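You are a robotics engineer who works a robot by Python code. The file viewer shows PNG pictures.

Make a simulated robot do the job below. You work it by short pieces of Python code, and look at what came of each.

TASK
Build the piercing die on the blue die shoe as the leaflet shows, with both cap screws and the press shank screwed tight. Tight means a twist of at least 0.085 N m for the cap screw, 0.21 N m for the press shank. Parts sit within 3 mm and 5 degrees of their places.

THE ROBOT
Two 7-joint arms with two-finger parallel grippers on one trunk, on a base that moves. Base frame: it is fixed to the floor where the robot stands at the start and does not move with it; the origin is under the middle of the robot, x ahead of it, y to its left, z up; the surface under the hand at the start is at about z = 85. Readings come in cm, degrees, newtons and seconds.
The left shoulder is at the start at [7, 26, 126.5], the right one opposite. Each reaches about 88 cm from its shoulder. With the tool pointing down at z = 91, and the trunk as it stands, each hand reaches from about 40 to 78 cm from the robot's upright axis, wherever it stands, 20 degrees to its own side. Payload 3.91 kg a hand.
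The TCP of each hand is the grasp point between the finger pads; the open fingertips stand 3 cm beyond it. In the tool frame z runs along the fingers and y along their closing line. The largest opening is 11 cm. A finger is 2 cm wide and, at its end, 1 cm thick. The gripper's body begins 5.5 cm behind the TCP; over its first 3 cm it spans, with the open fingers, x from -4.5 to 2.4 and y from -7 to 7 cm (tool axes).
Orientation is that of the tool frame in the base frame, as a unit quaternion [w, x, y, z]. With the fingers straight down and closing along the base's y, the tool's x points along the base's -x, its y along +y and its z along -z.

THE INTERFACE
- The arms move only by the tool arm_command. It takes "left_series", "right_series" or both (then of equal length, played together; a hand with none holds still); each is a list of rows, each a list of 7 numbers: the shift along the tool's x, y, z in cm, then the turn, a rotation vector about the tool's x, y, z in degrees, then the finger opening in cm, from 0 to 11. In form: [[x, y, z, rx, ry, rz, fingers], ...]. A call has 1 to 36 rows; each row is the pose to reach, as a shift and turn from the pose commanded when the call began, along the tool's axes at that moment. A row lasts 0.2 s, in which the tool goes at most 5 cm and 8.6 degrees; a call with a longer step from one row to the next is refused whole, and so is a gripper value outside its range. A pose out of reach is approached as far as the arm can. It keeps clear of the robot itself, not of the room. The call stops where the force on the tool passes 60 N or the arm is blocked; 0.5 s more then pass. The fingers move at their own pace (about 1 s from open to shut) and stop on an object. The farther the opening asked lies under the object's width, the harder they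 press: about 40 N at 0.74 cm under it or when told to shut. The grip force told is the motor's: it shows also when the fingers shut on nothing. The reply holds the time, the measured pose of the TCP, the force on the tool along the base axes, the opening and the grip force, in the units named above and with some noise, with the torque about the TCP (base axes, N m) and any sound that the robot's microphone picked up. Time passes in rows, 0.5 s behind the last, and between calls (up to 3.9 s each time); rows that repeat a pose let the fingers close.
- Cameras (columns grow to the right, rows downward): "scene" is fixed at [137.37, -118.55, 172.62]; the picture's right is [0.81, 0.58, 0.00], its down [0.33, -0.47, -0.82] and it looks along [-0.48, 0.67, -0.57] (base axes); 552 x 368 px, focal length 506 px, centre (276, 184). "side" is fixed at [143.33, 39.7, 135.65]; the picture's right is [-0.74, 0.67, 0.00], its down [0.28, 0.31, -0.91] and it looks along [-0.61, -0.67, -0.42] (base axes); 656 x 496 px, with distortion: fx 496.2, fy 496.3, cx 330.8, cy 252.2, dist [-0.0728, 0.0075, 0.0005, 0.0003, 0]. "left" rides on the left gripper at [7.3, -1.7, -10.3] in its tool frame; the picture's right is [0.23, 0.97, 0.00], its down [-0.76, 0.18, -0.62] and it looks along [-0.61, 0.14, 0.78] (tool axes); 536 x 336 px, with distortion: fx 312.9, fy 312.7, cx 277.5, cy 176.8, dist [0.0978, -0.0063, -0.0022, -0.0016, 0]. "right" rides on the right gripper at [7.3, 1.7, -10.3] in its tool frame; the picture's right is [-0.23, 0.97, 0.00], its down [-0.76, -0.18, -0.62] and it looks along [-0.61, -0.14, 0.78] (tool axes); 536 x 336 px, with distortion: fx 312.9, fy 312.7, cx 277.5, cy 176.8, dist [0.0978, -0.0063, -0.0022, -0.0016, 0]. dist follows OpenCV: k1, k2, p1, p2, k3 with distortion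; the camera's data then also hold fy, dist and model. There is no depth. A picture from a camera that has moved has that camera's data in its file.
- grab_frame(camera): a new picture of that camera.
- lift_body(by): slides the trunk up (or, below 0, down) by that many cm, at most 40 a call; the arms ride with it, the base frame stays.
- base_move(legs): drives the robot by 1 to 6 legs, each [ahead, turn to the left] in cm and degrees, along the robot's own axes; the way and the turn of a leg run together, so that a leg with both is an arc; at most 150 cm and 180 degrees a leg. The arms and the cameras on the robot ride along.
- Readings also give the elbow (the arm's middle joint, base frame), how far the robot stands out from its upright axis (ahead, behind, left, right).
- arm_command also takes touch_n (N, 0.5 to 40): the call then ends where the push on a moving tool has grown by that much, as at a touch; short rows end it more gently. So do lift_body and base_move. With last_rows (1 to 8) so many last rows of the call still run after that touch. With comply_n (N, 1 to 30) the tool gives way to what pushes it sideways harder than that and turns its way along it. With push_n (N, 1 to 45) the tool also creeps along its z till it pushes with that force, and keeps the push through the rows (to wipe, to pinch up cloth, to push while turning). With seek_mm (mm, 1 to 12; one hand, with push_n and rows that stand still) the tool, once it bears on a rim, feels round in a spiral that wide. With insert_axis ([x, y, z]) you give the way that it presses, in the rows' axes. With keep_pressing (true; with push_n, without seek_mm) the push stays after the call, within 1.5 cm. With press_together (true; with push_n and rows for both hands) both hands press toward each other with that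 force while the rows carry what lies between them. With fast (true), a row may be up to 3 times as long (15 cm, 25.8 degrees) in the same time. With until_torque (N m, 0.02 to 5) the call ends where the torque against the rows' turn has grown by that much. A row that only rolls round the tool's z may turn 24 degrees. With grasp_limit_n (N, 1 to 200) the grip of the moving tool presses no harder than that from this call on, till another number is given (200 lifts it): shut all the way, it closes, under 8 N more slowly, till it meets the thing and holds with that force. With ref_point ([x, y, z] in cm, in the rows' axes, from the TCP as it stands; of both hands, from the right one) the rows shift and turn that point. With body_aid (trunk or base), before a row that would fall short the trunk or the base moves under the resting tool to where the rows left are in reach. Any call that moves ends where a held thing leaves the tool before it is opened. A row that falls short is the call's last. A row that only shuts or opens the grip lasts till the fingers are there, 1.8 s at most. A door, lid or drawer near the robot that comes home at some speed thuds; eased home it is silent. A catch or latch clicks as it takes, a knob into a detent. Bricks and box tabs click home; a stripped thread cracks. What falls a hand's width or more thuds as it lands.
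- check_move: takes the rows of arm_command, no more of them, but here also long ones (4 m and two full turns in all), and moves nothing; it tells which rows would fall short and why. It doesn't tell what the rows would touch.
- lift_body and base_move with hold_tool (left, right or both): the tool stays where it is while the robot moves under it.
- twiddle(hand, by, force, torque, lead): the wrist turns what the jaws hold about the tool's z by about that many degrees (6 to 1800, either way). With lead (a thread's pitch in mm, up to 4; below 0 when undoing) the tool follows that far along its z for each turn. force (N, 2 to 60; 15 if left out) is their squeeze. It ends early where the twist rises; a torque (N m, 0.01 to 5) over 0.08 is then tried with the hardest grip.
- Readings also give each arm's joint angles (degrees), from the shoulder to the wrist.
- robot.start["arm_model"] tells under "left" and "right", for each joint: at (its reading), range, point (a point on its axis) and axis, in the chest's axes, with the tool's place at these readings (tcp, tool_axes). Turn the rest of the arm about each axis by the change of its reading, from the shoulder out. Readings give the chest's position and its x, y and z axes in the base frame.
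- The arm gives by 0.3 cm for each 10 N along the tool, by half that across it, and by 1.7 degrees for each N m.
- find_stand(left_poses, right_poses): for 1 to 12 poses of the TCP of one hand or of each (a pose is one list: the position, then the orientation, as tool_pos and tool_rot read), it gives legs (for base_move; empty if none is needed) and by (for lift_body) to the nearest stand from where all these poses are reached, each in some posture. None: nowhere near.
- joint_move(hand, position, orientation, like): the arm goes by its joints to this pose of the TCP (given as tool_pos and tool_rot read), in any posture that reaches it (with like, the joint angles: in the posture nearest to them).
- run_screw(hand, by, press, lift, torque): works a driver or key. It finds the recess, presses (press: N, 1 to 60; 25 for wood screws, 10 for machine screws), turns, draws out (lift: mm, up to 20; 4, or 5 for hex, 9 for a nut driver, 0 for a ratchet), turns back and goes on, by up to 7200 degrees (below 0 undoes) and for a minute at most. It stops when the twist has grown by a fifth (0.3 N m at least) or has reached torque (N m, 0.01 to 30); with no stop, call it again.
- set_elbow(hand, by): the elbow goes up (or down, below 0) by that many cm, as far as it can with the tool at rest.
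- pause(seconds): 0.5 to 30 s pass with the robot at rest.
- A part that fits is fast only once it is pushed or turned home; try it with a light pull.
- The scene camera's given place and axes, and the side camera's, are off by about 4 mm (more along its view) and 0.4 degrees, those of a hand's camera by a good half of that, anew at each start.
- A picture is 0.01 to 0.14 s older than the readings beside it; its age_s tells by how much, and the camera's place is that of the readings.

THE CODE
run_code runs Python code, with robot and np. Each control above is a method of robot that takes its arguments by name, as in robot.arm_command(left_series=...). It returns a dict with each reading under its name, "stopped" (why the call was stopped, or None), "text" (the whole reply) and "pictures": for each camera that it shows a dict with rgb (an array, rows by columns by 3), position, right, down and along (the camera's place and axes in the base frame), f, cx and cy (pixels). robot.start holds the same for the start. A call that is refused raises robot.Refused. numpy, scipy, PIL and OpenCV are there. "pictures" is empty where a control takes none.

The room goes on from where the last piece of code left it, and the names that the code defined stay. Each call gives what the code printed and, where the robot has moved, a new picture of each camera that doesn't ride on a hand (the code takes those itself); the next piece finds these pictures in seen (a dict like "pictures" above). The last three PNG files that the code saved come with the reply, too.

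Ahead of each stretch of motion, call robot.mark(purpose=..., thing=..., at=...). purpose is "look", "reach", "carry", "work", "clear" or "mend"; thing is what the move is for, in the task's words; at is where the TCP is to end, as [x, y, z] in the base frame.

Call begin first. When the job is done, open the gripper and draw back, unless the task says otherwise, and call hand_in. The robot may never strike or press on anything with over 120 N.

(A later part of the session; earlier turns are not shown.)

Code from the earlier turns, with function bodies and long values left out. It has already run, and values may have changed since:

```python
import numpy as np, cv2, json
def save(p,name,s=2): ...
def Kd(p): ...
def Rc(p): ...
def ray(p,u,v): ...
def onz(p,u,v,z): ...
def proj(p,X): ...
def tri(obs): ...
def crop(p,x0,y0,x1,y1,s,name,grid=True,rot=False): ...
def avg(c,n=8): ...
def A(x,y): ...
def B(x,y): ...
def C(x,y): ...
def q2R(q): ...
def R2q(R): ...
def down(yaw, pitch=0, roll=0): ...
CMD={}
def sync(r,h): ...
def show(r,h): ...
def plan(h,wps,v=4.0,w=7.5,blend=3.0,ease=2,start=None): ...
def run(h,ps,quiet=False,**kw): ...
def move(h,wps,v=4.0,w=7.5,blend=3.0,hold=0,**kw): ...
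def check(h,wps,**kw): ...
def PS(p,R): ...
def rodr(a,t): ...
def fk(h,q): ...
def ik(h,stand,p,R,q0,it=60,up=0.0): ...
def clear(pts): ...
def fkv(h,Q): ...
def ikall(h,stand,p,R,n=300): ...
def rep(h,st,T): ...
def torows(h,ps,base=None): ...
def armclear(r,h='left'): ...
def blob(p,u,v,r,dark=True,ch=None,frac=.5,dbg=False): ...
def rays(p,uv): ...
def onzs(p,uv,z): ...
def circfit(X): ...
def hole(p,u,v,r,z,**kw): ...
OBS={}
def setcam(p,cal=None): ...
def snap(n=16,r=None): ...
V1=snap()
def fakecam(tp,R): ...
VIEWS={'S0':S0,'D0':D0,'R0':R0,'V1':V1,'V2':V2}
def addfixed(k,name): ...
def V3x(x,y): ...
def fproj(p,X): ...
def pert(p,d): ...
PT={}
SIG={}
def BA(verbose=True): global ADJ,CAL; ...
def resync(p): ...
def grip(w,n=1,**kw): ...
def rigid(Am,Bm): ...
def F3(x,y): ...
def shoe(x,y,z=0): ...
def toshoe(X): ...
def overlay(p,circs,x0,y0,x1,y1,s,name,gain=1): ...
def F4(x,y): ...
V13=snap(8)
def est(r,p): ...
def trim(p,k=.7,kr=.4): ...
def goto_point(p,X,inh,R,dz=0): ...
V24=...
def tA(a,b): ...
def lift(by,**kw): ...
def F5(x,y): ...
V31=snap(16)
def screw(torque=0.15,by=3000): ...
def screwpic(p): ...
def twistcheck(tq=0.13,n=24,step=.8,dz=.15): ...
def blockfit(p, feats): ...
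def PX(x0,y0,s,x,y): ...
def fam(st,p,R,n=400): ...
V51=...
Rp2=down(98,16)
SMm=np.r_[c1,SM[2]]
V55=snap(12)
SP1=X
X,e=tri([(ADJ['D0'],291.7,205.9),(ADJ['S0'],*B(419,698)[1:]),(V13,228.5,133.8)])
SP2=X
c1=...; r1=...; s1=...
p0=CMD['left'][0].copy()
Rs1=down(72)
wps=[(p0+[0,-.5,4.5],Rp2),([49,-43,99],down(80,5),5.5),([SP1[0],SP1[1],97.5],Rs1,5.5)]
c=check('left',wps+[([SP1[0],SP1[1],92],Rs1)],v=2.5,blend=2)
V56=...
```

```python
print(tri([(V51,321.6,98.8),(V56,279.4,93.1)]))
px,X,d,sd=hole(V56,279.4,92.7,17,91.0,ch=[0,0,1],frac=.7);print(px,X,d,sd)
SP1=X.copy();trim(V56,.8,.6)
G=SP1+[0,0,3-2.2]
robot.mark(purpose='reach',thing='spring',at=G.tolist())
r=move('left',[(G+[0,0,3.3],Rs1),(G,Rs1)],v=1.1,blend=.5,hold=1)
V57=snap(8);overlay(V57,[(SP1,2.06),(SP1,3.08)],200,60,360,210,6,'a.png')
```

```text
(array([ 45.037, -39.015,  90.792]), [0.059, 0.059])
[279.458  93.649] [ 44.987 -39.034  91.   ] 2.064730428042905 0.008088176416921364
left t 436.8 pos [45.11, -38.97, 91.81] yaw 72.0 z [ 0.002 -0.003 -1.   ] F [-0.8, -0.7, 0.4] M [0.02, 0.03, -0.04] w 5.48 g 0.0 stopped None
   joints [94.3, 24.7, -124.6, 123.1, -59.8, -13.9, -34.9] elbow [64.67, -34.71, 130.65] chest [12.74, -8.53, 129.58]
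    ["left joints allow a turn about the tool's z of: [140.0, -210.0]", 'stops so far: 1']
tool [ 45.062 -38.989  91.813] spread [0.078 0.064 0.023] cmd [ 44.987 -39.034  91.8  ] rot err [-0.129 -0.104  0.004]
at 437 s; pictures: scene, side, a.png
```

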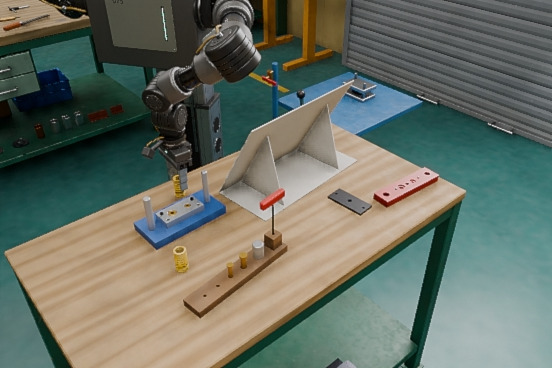

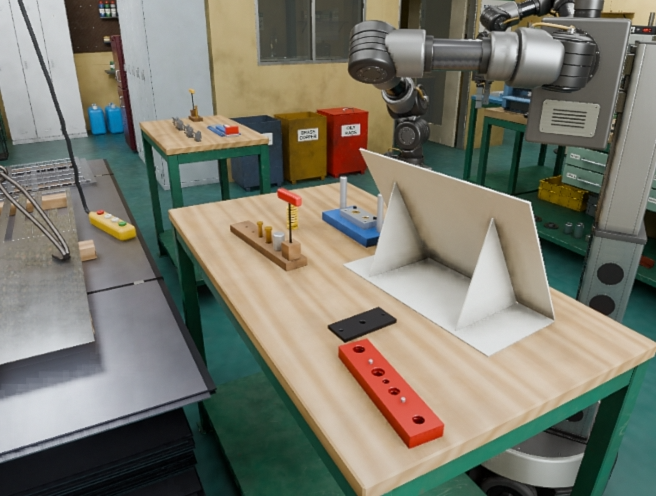

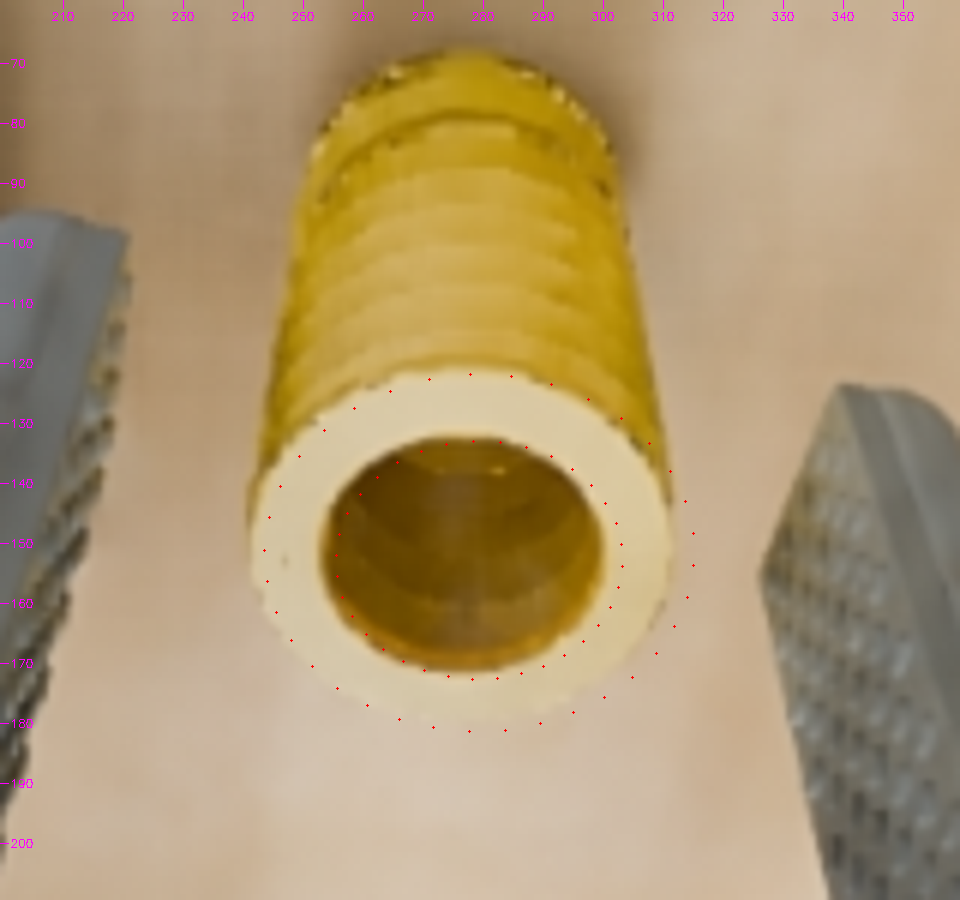

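```python
r=grip(0.)
V58=snap(8)
px,X,d,sd=hole(V58,276.8,151.7,21,90.95,ch=[0,0,1],frac=.7);inS=V58['tR'].inv().apply(np.r_[X[:2],85.05]-V58['tp']);print(px,d,sd,inS)
PL=np.r_[PT['postL'][:2],97.25];PR=np.r_[PT['postR'][:2],97.25]
Rl1=down(62)
T=PL+[0,0,1.2]-Rl1.apply(inS)
p0=CMD['left'][0].copy()
wps=[([p0[0],p0[1],105.8],Rs1),([T[0],T[1],106.3],Rl1),(T,Rl1)]
c=check('left',wps+[(T-[0,0,11],Rl1)],v=3,blend=3)
if 'every row' in c['text']:
    robot.mark(purpose='carry',thing='spring',at=T.tolist())
    r=move('left',wps,v=3,blend=3,hold=2);print(armclear(r))
    V59=snap(12);overlay(V59,[(PL,1.6),(PL-[0,0,9.8],1.6),(PL-[0,0,5],1.6)],180,0,380,210,5,'a.png')
    print('bottom',toshoe(V59['tp']+V59['tR'].apply(inS)),toshoe(PL))
    S=avg('scene',8);crop(S,175,120,235,205,10,'b.png')
```

```text
left t 437.8 pos [45.16, -38.96, 91.81] yaw 72.0 z [-0.    -0.003 -1.   ] F [0.0, -0.3, 1.2] M [-0.02, 0.0, -0.04] w 2.94 g 39.5 stopped None
   joints [94.3, 24.8, -124.6, 123.1, -59.8, -13.9, -35.0] elbow [64.4, -34.45, 130.35] chest [12.74, -8.52, 129.58]
    ["left joints allow a turn about the tool's z of: [140.0, -210.0]", 'stops so far: 1']
tool [ 45.111 -38.973  91.81 ] spread [0.076 0.059 0.03 ] cmd [ 44.987 -39.034  91.8  ] rot err [-0.131 -0.039  0.003]
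[277.713 152.219] 2.0802379983114516 0.009621049742916105 [ 0.088 -0.016  6.76 ]
every row is in reach
left t 440.5 pos [55.79, -38.8, 105.41] yaw 62.3 z [ 0.001  0.003 -1.   ] F [0.0, -0.4, -1.5] M [0.01, 0.02, -0.01] w 2.94 g 39.7 stopped None
   joints [115.8, 42.4, -123.8, 125.9, -66.7, 6.2, -58.9] elbow [71.59, -23.71, 140.59] chest [12.75, -8.56, 129.45]
    ["left joints allow a turn about the tool's z of: [110.0, -230.0]", 'stops so far: 1']
18.930617777127456
tool [ 55.783 -38.847 105.297] spread [0.056 0.039 0.08 ] cmd [ 55.763 -38.902 105.21 ] rot err [ 0.119 -0.165  0.245]
bottom [[ 0.038  8.847 11.096]] [[0.013 8.771 9.81 ]]
at 441 s; pictures: scene, side, a.png, b.png
```

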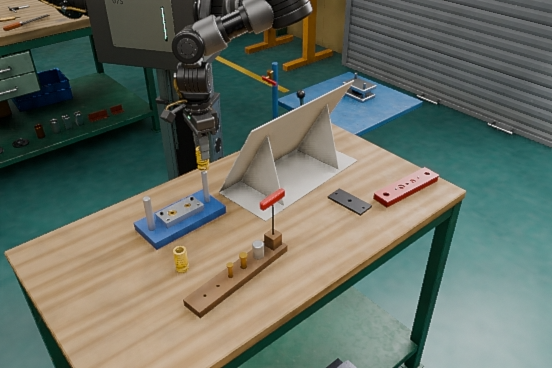

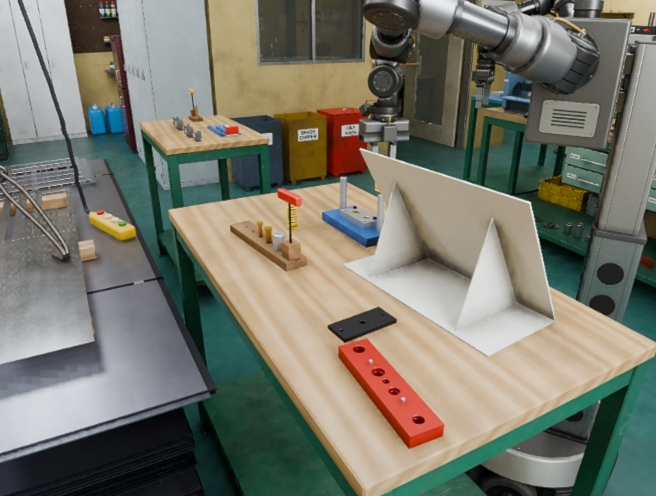

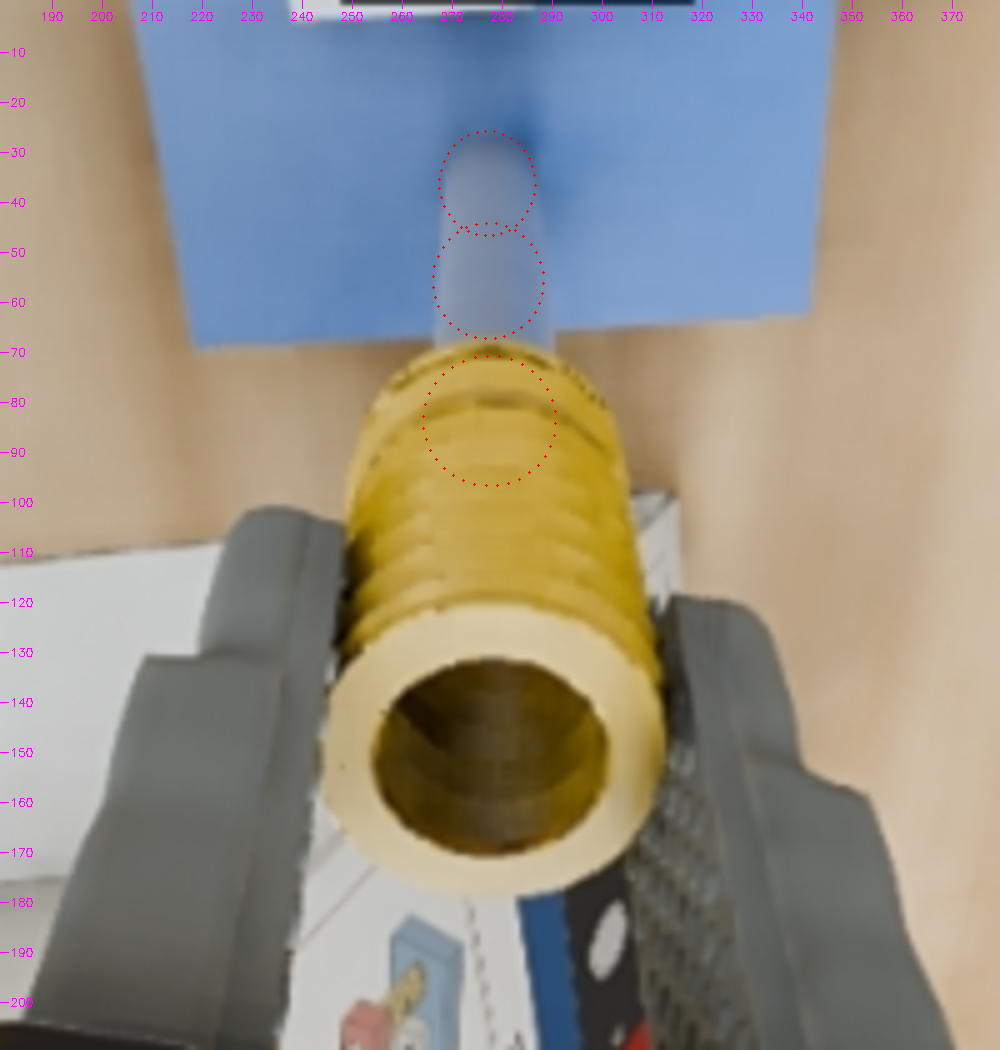

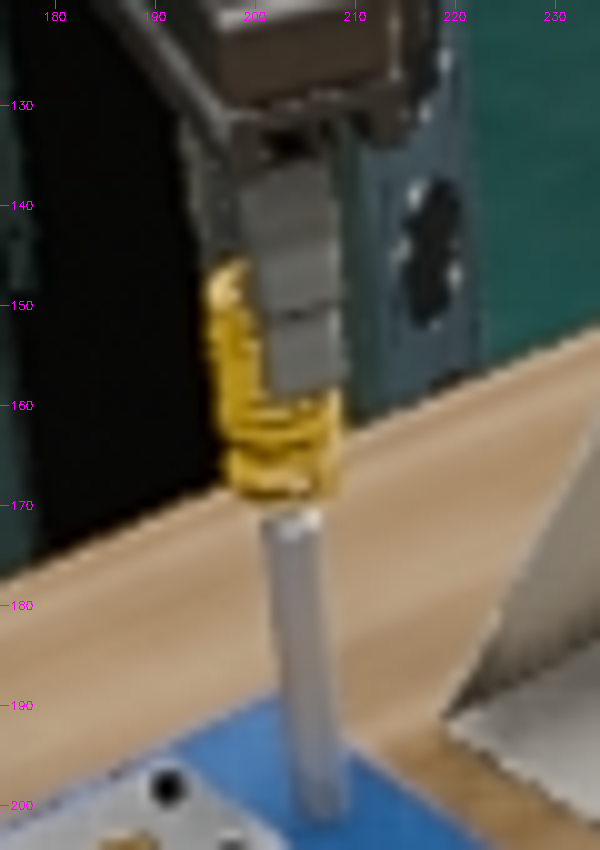

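```python
trim(V59,.6,.6)
Tb=np.r_[T[:2]+[-.04,0],87.4+inS[2]]
robot.mark(purpose='carry',thing='spring',at=Tb.tolist())
r=move('left',[(Tb+[0,0,10],Rl1),(Tb-[0,0,.35],Rl1)],v=.5,blend=.2,touch_n=5);print(armclear(r))
V60=snap(8);overlay(V60,[],180,0,380,210,4,'a.png')
print('bottom',toshoe(V60['tp']+V60['tR'].apply(inS)))
```

```text
left t 446.1 pos [55.76, -38.93, 94.24] yaw 61.8 z [ 0.002  0.001 -1.   ] F [-0.2, -1.1, -0.8] M [-0.02, 0.02, -0.04] w 2.94 g 40.0 stopped stopped in row 25 (left hand): the force on the tool changed by as much as was asked; the commanded pose now lies on the row's line, as far along as the tool got
   joints [98.6, 41.3, -124.0, 119.0, -62.1, -7.5, -64.7] elbow [71.28, -26.1, 132.02] chest [12.78, -8.58, 129.35]
    ["left joints allow a turn about the tool's z of: [110.0, -240.0]", 'stops so far: 1', "stopped in row 25 (left hand): the force on the tool changed by as much as was asked; the commanded pose now lies on the row's line, as far along as the tool got"]
13.357885581570635
tool [ 55.694 -38.933  94.229] spread [0.054 0.013 0.008] cmd [ 55.76 -38.93  94.24] rot err [-0.    -0.025 -0.055]
bottom [[-0.036  8.737  0.028]]
at 446 s; pictures: scene, side, a.png
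```

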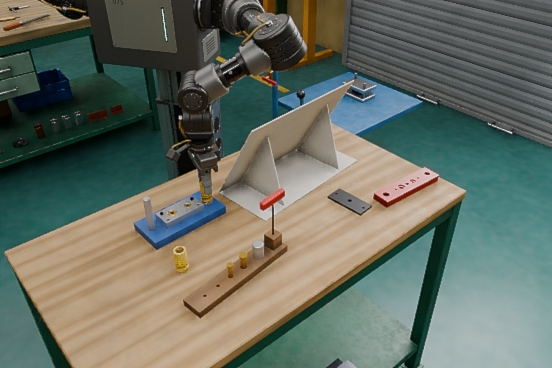

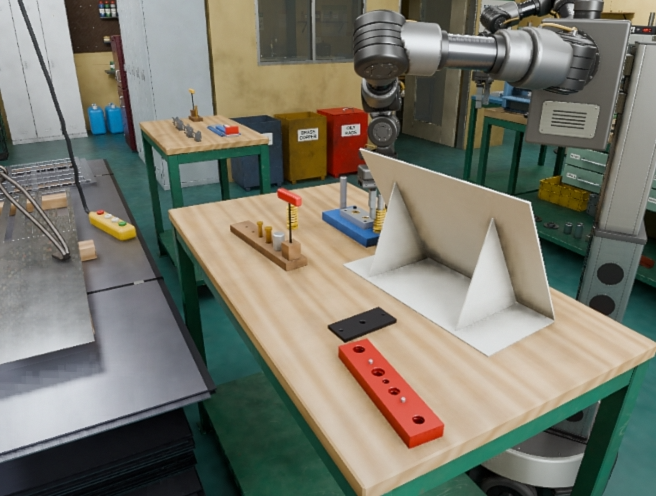

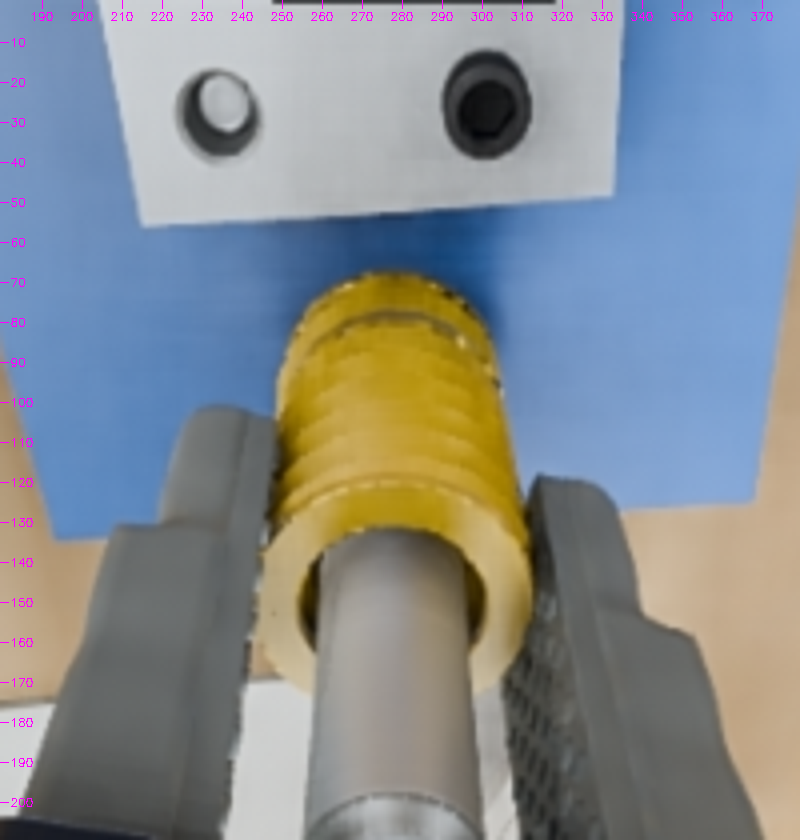

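```python
resync(V60);p0=V60['tp'].copy()
robot.mark(purpose='clear',thing='spring',at=[p0[0],p0[1],102])
r=grip(5.5,quiet=True)
SP2=np.r_[SP2[:2],90.95];Rs2=down(80)
wps=[([p0[0],p0[1],102.5],Rl1),([63,-52,101.5],down(72)),([SP2[0],SP2[1],97.5],Rs2)]
c=check('left',wps+[([SP2[0],SP2[1],91.8],Rs2)],v=3,blend=1.5)
if 'every row' in c['text']:
    robot.mark(purpose='reach',thing='spring',at=[SP2[0],SP2[1],97.5])
    r=move('left',wps,v=3,blend=1.5,hold=2);print(armclear(r))
    V61=snap(16);overlay(V61,[(SP2,2.06),(SP2,3.08)],200,10,360,170,6,'a.png')
```

```text
["left joints allow a turn about the tool's z of: [110.0, -240.0]", 'stops so far: 1']
every row is in reach
left t 450.1 pos [67.08, -60.49, 97.56] yaw 80.0 z [-0.004 -0.001 -1.   ] F [0.6, -0.8, 1.0] M [-0.01, 0.02, 0.0] w 5.55 g 0.2 stopped None
   joints [94.5, 17.5, -127.3, 44.7, -65.8, 28.2, -88.2] elbow [60.7, -37.64, 130.33] chest [12.88, -8.49, 129.24]
    ["left joints allow a turn about the tool's z of: [100.0, -280.0]", 'stops so far: 1']
20.494831213657207
tool [ 67.184 -60.524  97.494] spread [0.076 0.059 0.082] cmd [ 67.009 -60.457  97.5  ] rot err [-0.089  0.297  0.099]
at 450 s; pictures: scene, side, a.png
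```

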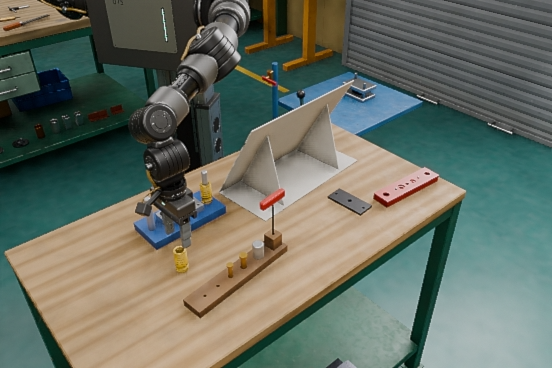

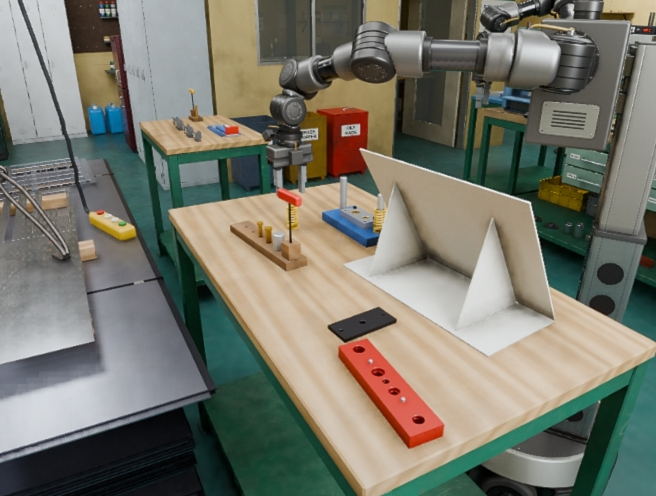

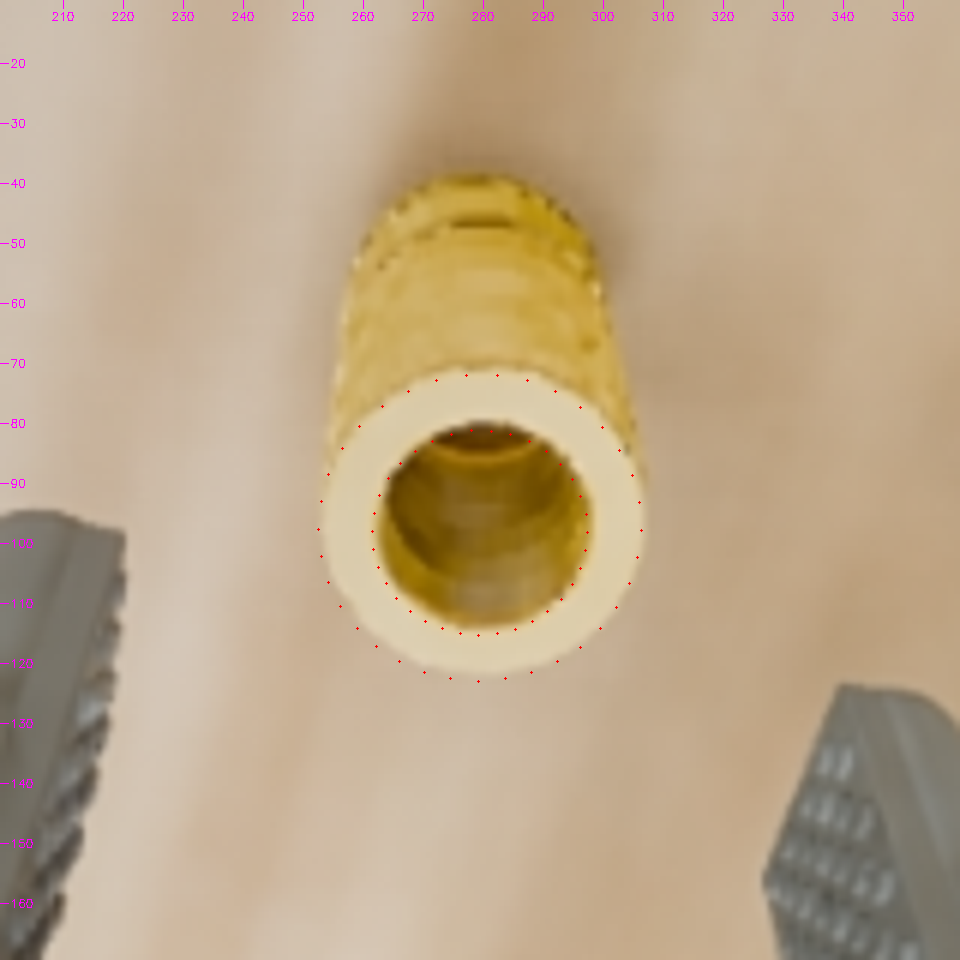

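```python
px,X,d,sd=hole(V61,280.5,97,17,90.95,ch=[0,0,1],frac=.7);print(px,X,d,sd)
SP2=X.copy();trim(V61,.7,.6)
G=SP2+[0,0,.85]
robot.mark(purpose='reach',thing='spring',at=G.tolist())
r=move('left',[(G+[0,0,3.3],Rs2),(G,Rs2)],v=1.0,blend=.5,hold=1)
if abs(r['left_force'][2])<4:
    r=grip(0.)
    V62=snap(8)
    px,X,d,sd=hole(V62,277.5,152,21,90.95,ch=[0,0,1],frac=.7);inS=V62['tR'].inv().apply(np.r_[X[:2],85.05]-V62['tp']);print(px,d,sd,inS)
    Rr1=down(85)
    T=PR+[0,0,1.2]-Rr1.apply(inS)
    p0=CMD['left'][0].copy()
    wps=[(p0+[0,0,4],Rs2),([60,-58.5,105.6],Rr1),([T[0],T[1],106.2],Rr1),(T,Rr1)]
    c=check('left',wps+[(T-[0,0,11],Rr1)],v=3,blend=3)
    if 'every row' in c['text']:
        robot.mark(purpose='carry',thing='spring',at=T.tolist())
        r=move('left',wps,v=2.8,blend=3,hold=2);print(armclear(r))
        V63=snap(12);overlay(V63,[(PR,1.8),(PR-[0,0,9.8],1.8),(PR-[0,0,5],1.8)],180,0,380,210,5,'a.png')
        print('bottom',toshoe(V63['tp']+V63['tR'].apply(inS)),toshoe(PR))
        S=avg('side',8);crop(S,315,130,375,215,10,'b.png')
```

```text
[280.239  97.787] [ 66.97  -60.531  90.95 ] 2.0649375196458646 0.008254214425723041
left t 452.1 pos [66.93, -60.54, 91.83] yaw 80.0 z [-0.004 -0.001 -1.   ] F [-0.3, -0.6, 0.2] M [-0.01, -0.03, 0.01] w 5.55 g 0.1 stopped None
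   joints [88.1, 15.3, -128.7, 39.2, -61.1, 28.3, -88.3] elbow [59.87, -38.3, 125.9] chest [12.87, -8.5, 129.24]
    ["left joints allow a turn about the tool's z of: [100.0, -290.0]", 'stops so far: 1']
left t 453.1 pos [66.88, -60.44, 91.77] yaw 80.2 z [ 0.001 -0.004 -1.   ] F [0.6, 0.0, -0.5] M [-0.06, 0.0, -0.02] w 2.97 g 39.9 stopped None
   joints [88.3, 15.9, -128.0, 40.6, -61.2, 26.8, -87.7] elbow [60.05, -37.76, 126.42] chest [12.88, -8.5, 129.24]
    ["left joints allow a turn about the tool's z of: [100.0, -290.0]", 'stops so far: 1']
tool [ 66.876 -60.391  91.748] spread [0.061 0.056 0.079] cmd [ 66.97  -60.531  91.8  ] rot err [-0.232 -0.096  0.207]
[277.567 153.107] 2.0779079223126984 0.014464400814339407 [ 0.073 -0.016  6.698]
every row is in reach
left t 456.0 pos [52.03, -56.13, 105.08] yaw 84.9 z [ 0.  0. -1.] F [0.5, -0.1, -1.6] M [-0.02, 0.03, 0.02] w 2.97 g 39.6 stopped None
   joints [106.1, 21.1, -116.1, 86.7, -70.7, 16.0, -50.4] elbow [62.26, -35.2, 137.89] chest [12.89, -8.53, 129.27]
    ["left joints allow a turn about the tool's z of: [130.0, -220.0]", 'stops so far: 1']
27.237279212600885
tool [ 52.076 -56.056 105.038] spread [0.038 0.054 0.046] cmd [ 52.143 -56.184 105.148] rot err [-0.03  -0.069 -0.073]
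bottom [[-0.037 -8.758 10.9  ]] [[ 0.046 -8.867  9.81 ]]
at 456 s; pictures: scene, side, a.png, b.png
```

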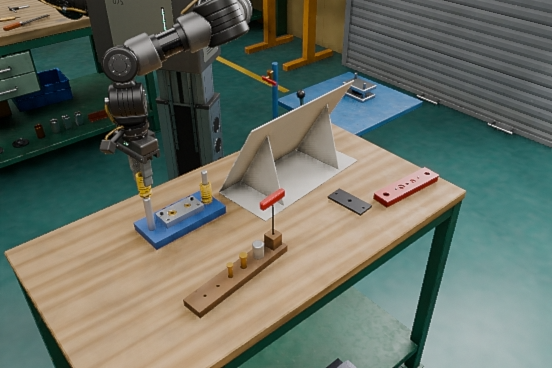

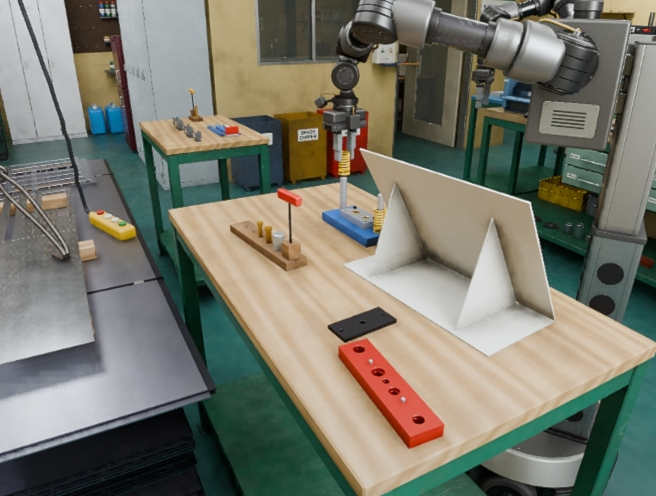

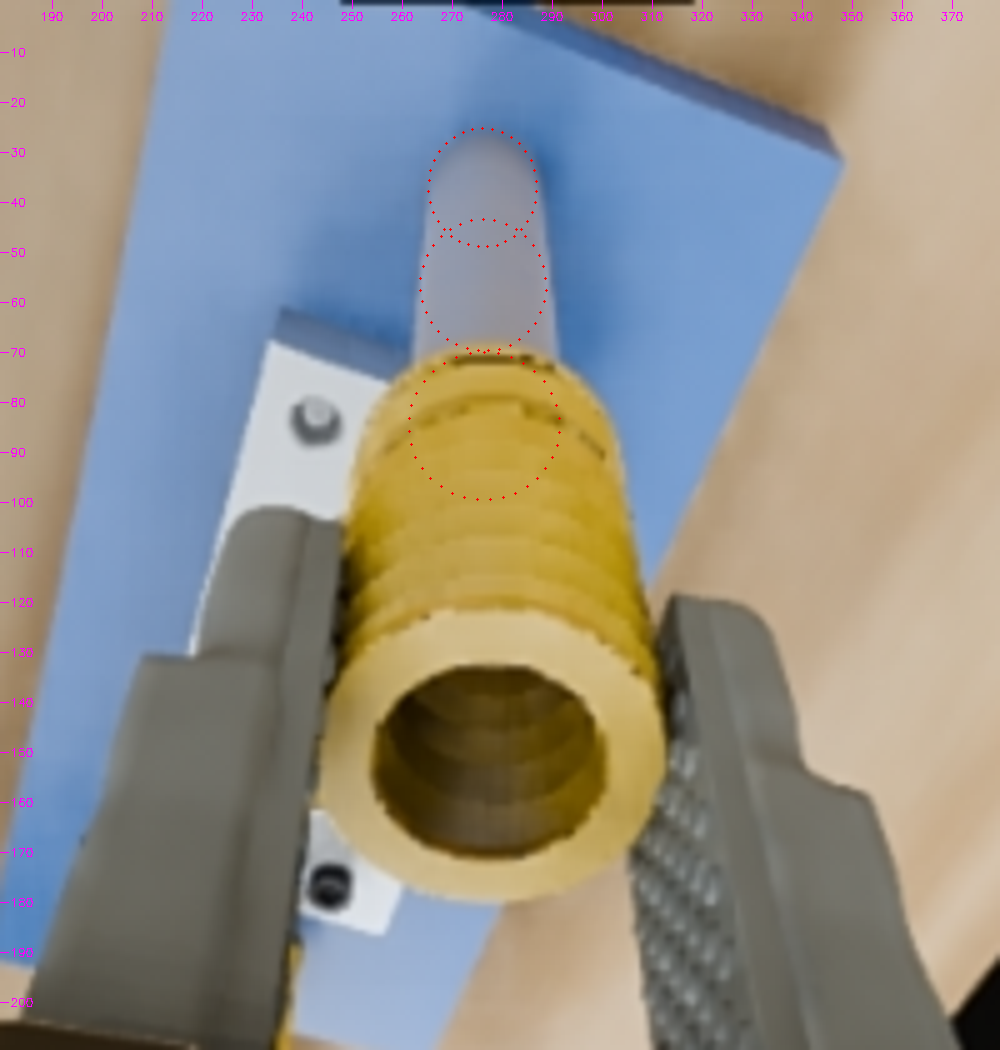

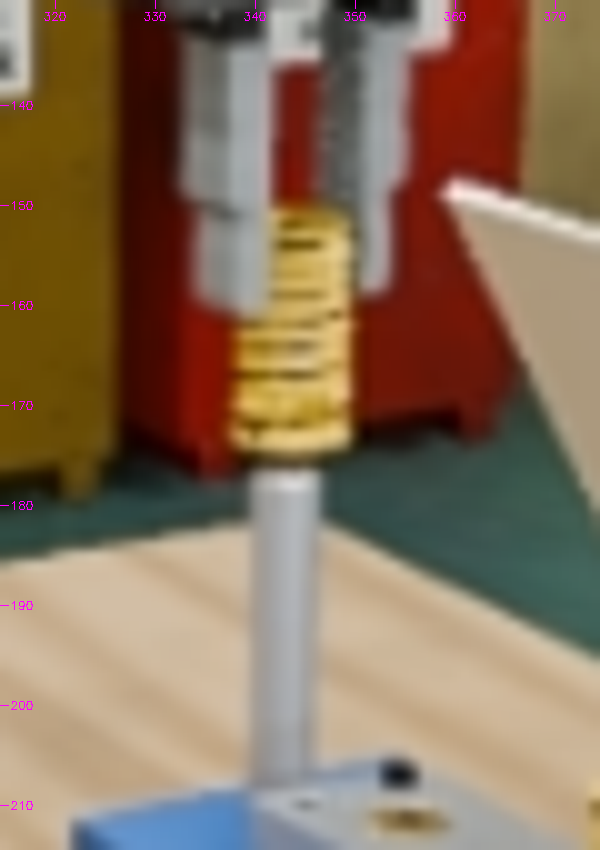

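```python
p0=CMD['left'][0].copy()
Tb=np.r_[p0[:2]+[.05,-.06],87.42+inS[2]]
robot.mark(purpose='carry',thing='spring',at=Tb.tolist())
r=move('left',[(Tb+[0,0,10.3],Rr1),(Tb-[0,0,.3],Rr1)],v=.5,blend=.2,touch_n=5);print(armclear(r))
V64=snap(8);overlay(V64,[],180,0,380,210,4,'a.png')
print('bottom',toshoe(V64['tp']+V64['tR'].apply(inS)))
```

```text
left t 461.6 pos [52.2, -56.18, 94.25] yaw 84.9 z [ 0.001 -0.001 -1.   ] F [-0.8, 0.3, -0.6] M [-0.02, 0.02, 0.0] w 2.97 g 40.1 stopped stopped in row 25 (left hand): the force on the tool changed by as much as was asked; the commanded pose now lies on the row's line, as far along as the tool got
   joints [94.1, 19.6, -118.4, 80.8, -63.7, 7.8, -53.3] elbow [61.86, -36.73, 130.82] chest [12.83, -8.57, 129.44]
    ["left joints allow a turn about the tool's z of: [130.0, -230.0]", 'stops so far: 1', "stopped in row 25 (left hand): the force on the tool changed by as much as was asked; the commanded pose now lies on the row's line, as far along as the tool got"]
20.448246450894977
tool [ 52.145 -56.207  94.219] spread [0.04  0.024 0.022] cmd [ 52.2  -56.18  94.25] rot err [-0.065 -0.    -0.012]
bottom [[ 0.066 -8.904  0.081]]
at 462 s; pictures: scene, side, a.png
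```

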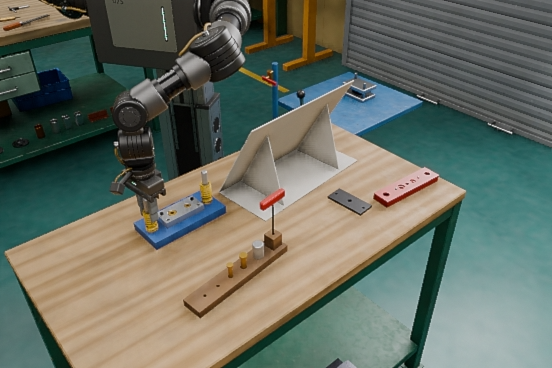

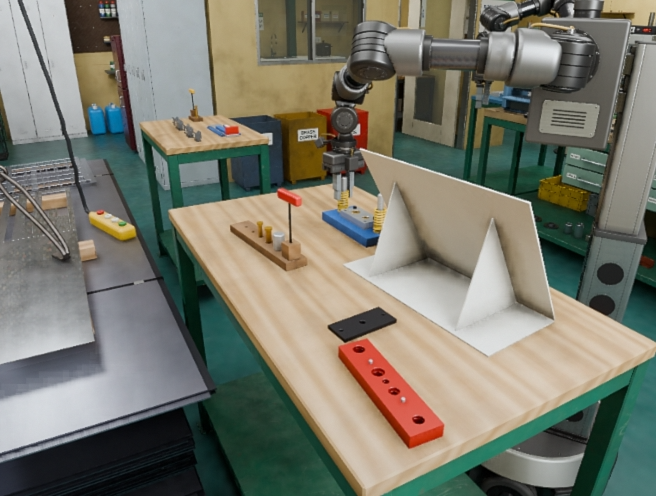

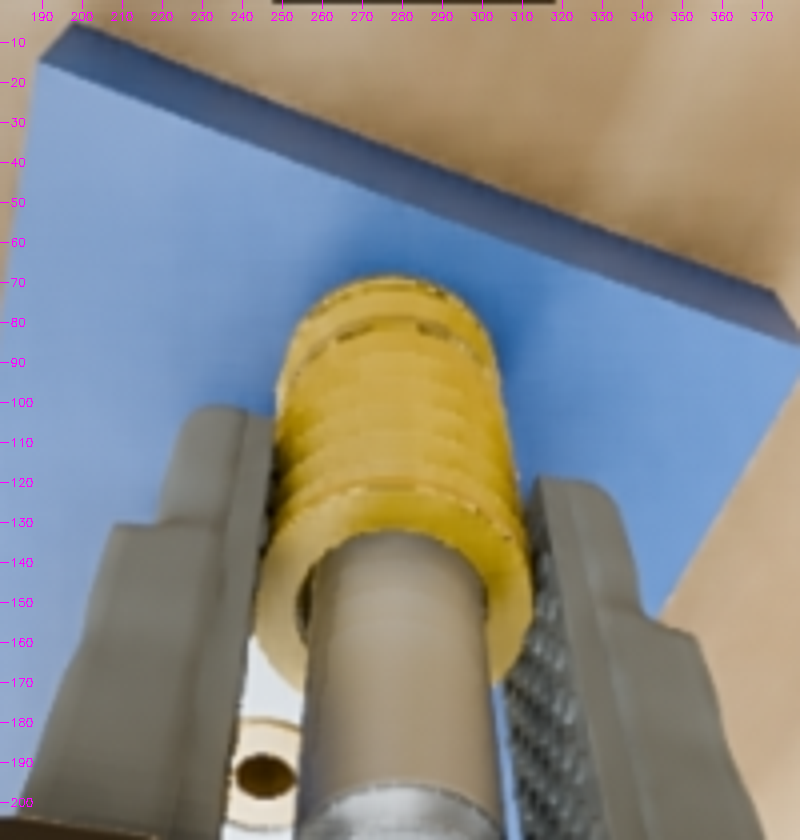

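```python
resync(V64);p0=V64['tp'].copy()
robot.mark(purpose='clear',thing='spring',at=[p0[0],p0[1],102.5])
r=grip(5.5,quiet=True)
RC=PT['redc'].copy();Rr=down(252)
print(PT['redR'],PT['redL'],RC)
wps=[([p0[0],p0[1],103],Rr1),([74,-51,109],down(130),7.),([92,-30,108],down(185),8.5),([RC[0]+.6,RC[1]+1.5,98.5],Rr,8.5)]
c=check('left',wps+[([RC[0],RC[1],88.5],Rr)],v=3.6,w=8,blend=5)
print(len(plan('left',wps,v=3.6,w=8,blend=5)))
```

```text
["left joints allow a turn about the tool's z of: [130.0, -230.0]", 'stops so far: 1']
[95.087 -6.747 87.141] [100.517  10.11   87.141] [97.813  1.653 87.14 ]
left hand would fall short: row 24, 25, 26, 27, 28, 29 (row 24: joint 3, 5 at its end (1 is at the shoulder); short by 3.4 cm and 7.0 degrees; another posture of the arm reaches the last pose; with body_aid the robot looks for a place from which the rows are in reach)
29
at 462 s; pictures: scene, side
```

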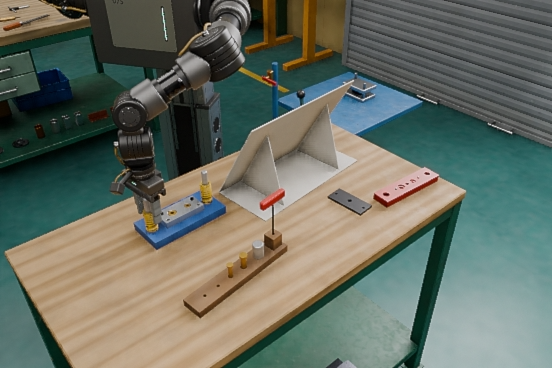

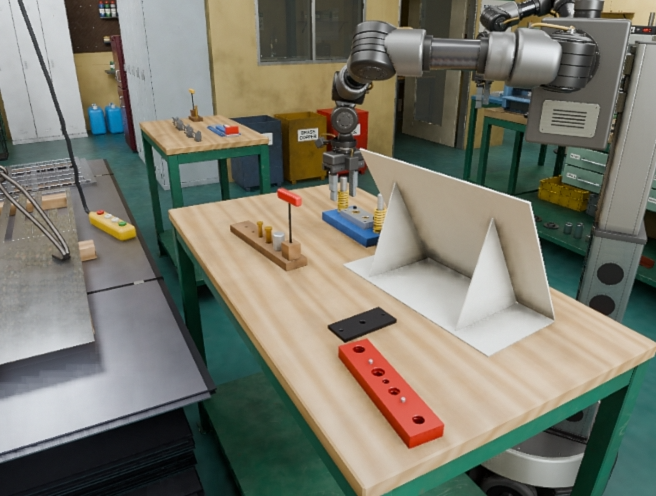

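```python
for z1,z2,z3 in [(106,98,96),(104,96,95),(102,94,93)]:
    wps=[([p0[0],p0[1],103],Rr1),([74,-51,108],down(130),7.),([86,-41,108],down(165),8.),([93,-28,z1],down(195),8.5),([96,-12,z2],down(228),8.5),([RC[0],RC[1],z3],Rr,8.5)]
    print(z1,z2,z3);c=check('left',wps+[([RC[0],RC[1],88.5],Rr)],v=3.6,w=8,blend=5)
st=(12.85,-8.55,-69.7,129.4)
for p,y in [([93,-28,104],195),([96,-12,96],228),([97.8,1.6,95],252),([97.8,1.6,88.5],252)]:
    Q,pts=ikall('left',st,p,down(y),500);m=(Q[:,2]<-50)&(Q[:,0]>0);Q=Q[m];pts=pts[m];o=np.argsort(Q[:,4])
    print(p,[(Q[i].round().astype(int).tolist(),round(float(clear(pts[i])),1)) for i in o[np.linspace(0,len(o)-1,4).astype(int)]])
```

```text
106 98 96
every row is in reach
104 96 95
every row is in reach
102 94 93
every row is in reach
[93, -28, 104] [([107, 67, -119, 59, -82, 12, -14], 21.1), ([113, 66, -130, 61, -77, 17, -11], 22.2), ([120, 63, -145, 65, -70, 23, -6], 23.8), ([120, 63, -145, 65, -70, 23, -6], 23.8)]
[96, -12, 96] [([48, 84, -56, 57, -81, 0, 0], 15.2), ([67, 85, -80, 59, -78, 5, 3], 16.3), ([96, 84, -116, 61, -73, 10, 6], 17.6), ([119, 83, -145, 64, -68, 14, 10], 18.9)]
[97.8, 1.6, 95] [([125, 95, -140, 48, -76, 8, 7], 15.2), ([84, 94, -109, 52, -70, 15, 13], 16.6), ([43, 94, -75, 55, -64, 21, 18], 17.6), ([2, 98, -50, 61, -49, 29, 30], 19.2)]
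[97.8, 1.6, 88.5] [([10, 87, -51, 49, -55, 23, 20], 13.5), ([52, 88, -98, 52, -50, 26, 24], 14.1), ([87, 88, -136, 53, -47, 27, 27], 14.4), ([95, 88, -145, 53, -46, 28, 28], 14.5)]
at 462 s; pictures: scene, side
```

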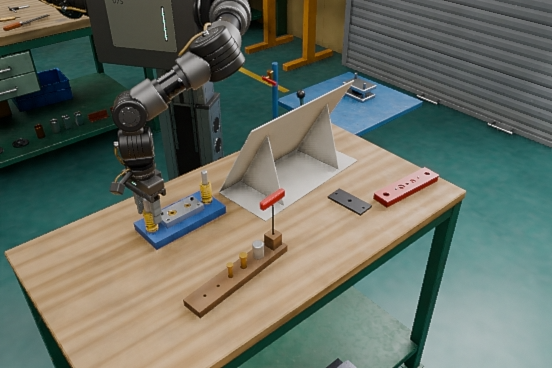

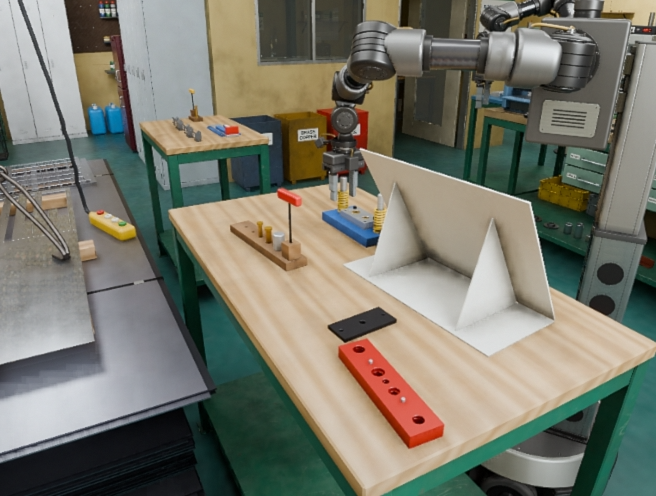

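```python
wps=[([p0[0],p0[1],104.5],Rr1),([74,-51,108],down(130),7.),([86,-41,108],down(165),8.),([93,-28,104],down(195),9.),([96,-12,96.5],down(228),9.),([RC[0]+.2,RC[1]+.6,95.3],Rr,9.)]
c=check('left',wps+[([RC[0],RC[1],88.5],Rr)],v=3.2,w=7.5,blend=4)
if 'every row' in c['text']:
    robot.mark(purpose='reach',thing='red punch holder',at=list(map(float,wps[-1][0])))
    r=move('left',wps,v=3.2,w=7.5,blend=4,hold=2);print(armclear(r))
    V65=snap(16);overlay(V65,[(RC,.9),(PT['redR'],2.0)],140,0,420,240,4,'a.png')
```

```text
every row is in reach
left t 469.5 pos [97.83, 2.49, 95.43] yaw -107.8 z [ 0.003 -0.    -1.   ] F [0.2, 0.2, -0.2] M [0.0, 0.02, -0.01] w 8.96 g 0.2 stopped None
   joints [100.1, 94.7, -120.4, 50.2, -73.4, 12.1, 9.3] elbow [75.39, 7.12, 127.64] chest [12.78, -8.54, 129.33]
    ["left joints allow a turn about the tool's z of: [180.0, -160.0]", 'stops so far: 1']
16.07988399536995
tool [97.823  2.45  95.357] spread [0.008 0.032 0.059] cmd [98.013  2.253 95.3  ] rot err [-0.002 -0.172  0.103]
at 470 s; pictures: scene, side, a.png
```

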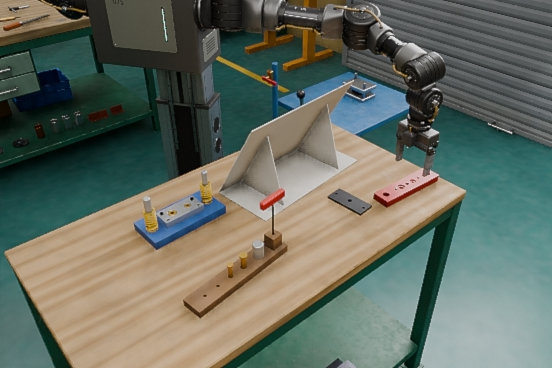

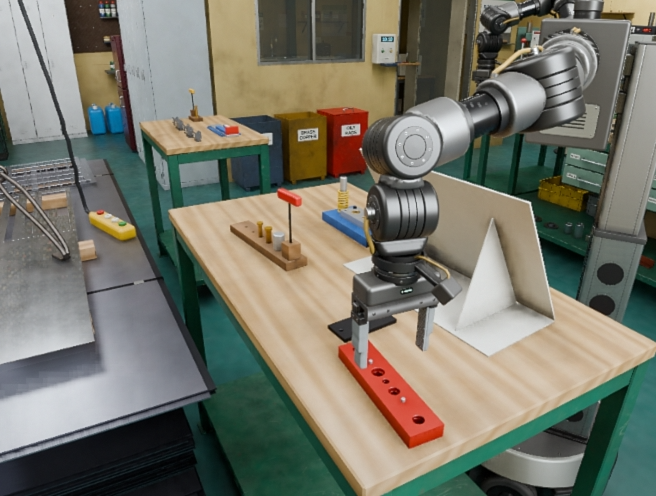

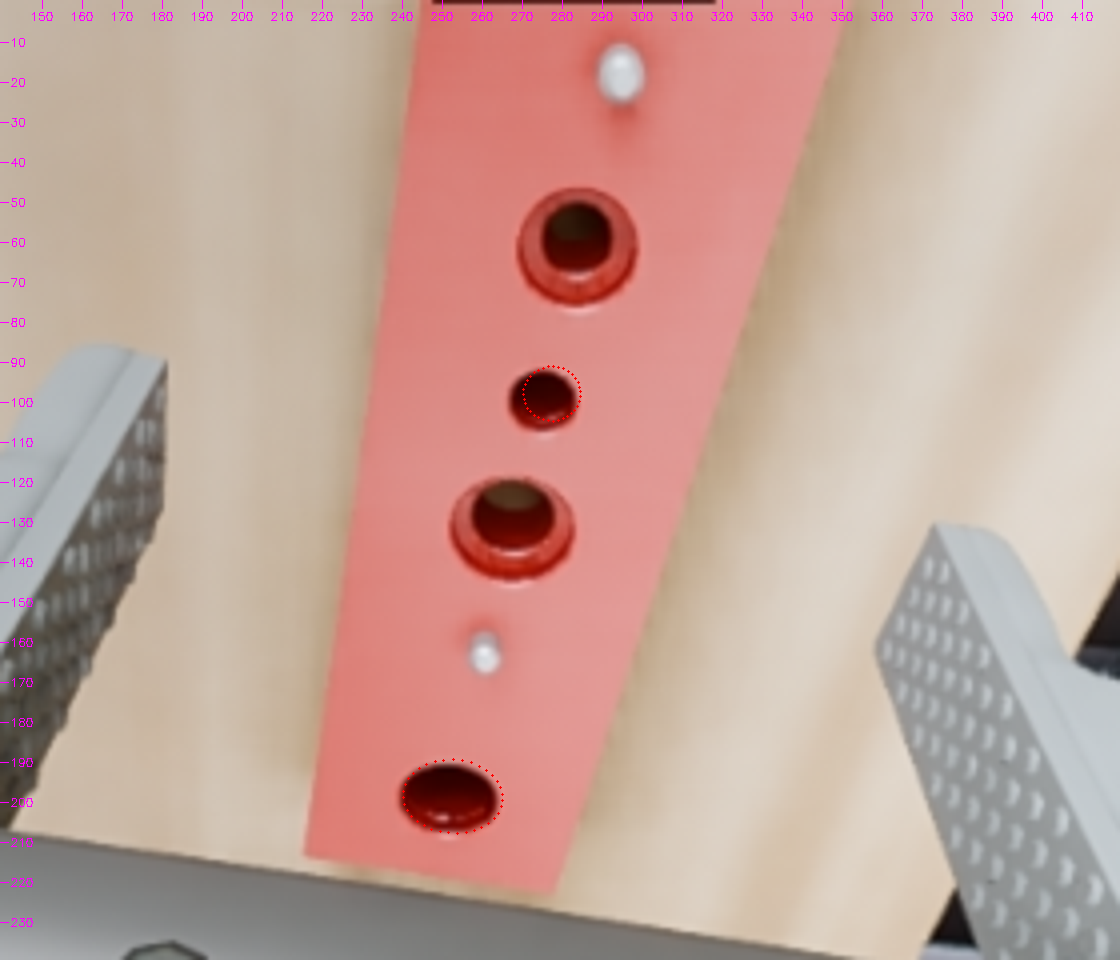

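```python
ZR=87.15;HRd={}
for k,(u,v,r) in {'c':(275.3,99.5,8),'gR':(251.5,199,10.5),'cbL':(283.7,61,14.5),'cbR':(267.5,131.5,14)}.items():
    px,X,d,sd=hole(V65,u,v,r,ZR,ch=[0,1,0],frac=.75 if k[:2]=='cb' else .5);HRd[k]=X;print(k,px,X,'d %.2f sd %.3f'%(d,sd))
def P4(x,y): return PX(140,0,4,x,y)
E=onzs(V65,[P4(414,20),P4(303,855),P4(839,20),P4(553,894)],ZR);print(E)
for i in (0,2): print(np.degrees(np.arctan2(*(E[i]-E[i+1])[[1,0]])))
print(np.linalg.norm(E[1]-E[3]),np.linalg.norm((E[1]+E[3])/2-HRd['c']),np.linalg.norm(HRd['gR']-HRd['c']),np.degrees(np.arctan2(*(HRd['cbL']-HRd['gR'])[[1,0]])))
print(onzs(V65,[P4(621,77),P4(485,658)],ZR+.55))
```

```text
c [275.163  99.842] [97.654  1.554 87.15 ] d 1.03 sd 0.016
gR [251.624 199.365] [94.989 -6.783 87.15 ] d 1.89 sd 0.032
cbL [283.846  61.847] [98.371  3.827 87.15 ] d 1.74 sd 0.022
cbR [267.548 132.365] [96.923 -0.737 87.15 ] d 2.11 sd 0.027
[[ 96.478   6.845  87.15 ]
 [ 91.777  -8.049  87.15 ]
 [101.944   6.344  87.15 ]
 [ 96.846  -9.735  87.15 ]]
72.48199391506229
72.40695882404343
5.34234216663952 10.96745783453718 8.752700439424718 72.32117414631149
[[99.089  6.099 87.7  ]
 [96.208 -2.944 87.7  ]]
at 470 s; pictures: none, as the robot has not moved
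```

```python
RCm=np.mean([HRd['c'],(HRd['cbL']+HRd['cbR'])/2],0);Rr=down(252.38)
trim(V65,.7,.6)
G=np.r_[RCm[:2],88.55]
robot.mark(purpose='reach',thing='red punch holder',at=G.tolist())
r=move('left',[(G+[0,0,4],Rr),(G,Rr)],v=.9,blend=.5,hold=1);print(armclear(r))
V66=snap(12);overlay(V66,[(RCm,1.03),(HRd['cbL'],1.74),(HRd['cbR'],2.11)],160,0,400,240,4,'a.png')
```

```text
left t 471.9 pos [97.67, 1.68, 88.55] yaw -107.8 z [ 0.  0. -1.] F [0.2, 0.3, -0.1] M [0.0, -0.01, 0.02] w 8.96 g 0.0 stopped None
   joints [87.3, 88.5, -136.0, 52.8, -47.9, 27.0, 26.9] elbow [76.36, 4.23, 126.81] chest [12.78, -8.53, 129.33]
    ["left joints allow a turn about the tool's z of: [200.0, -140.0]", 'stops so far: 1']
14.362875694798104
tool [97.691  1.677 88.558] spread [0.042 0.003 0.032] cmd [97.65  1.55 88.55] rot err [ 0.039  0.096 -0.112]
at 472 s; pictures: scene, side, a.png
```

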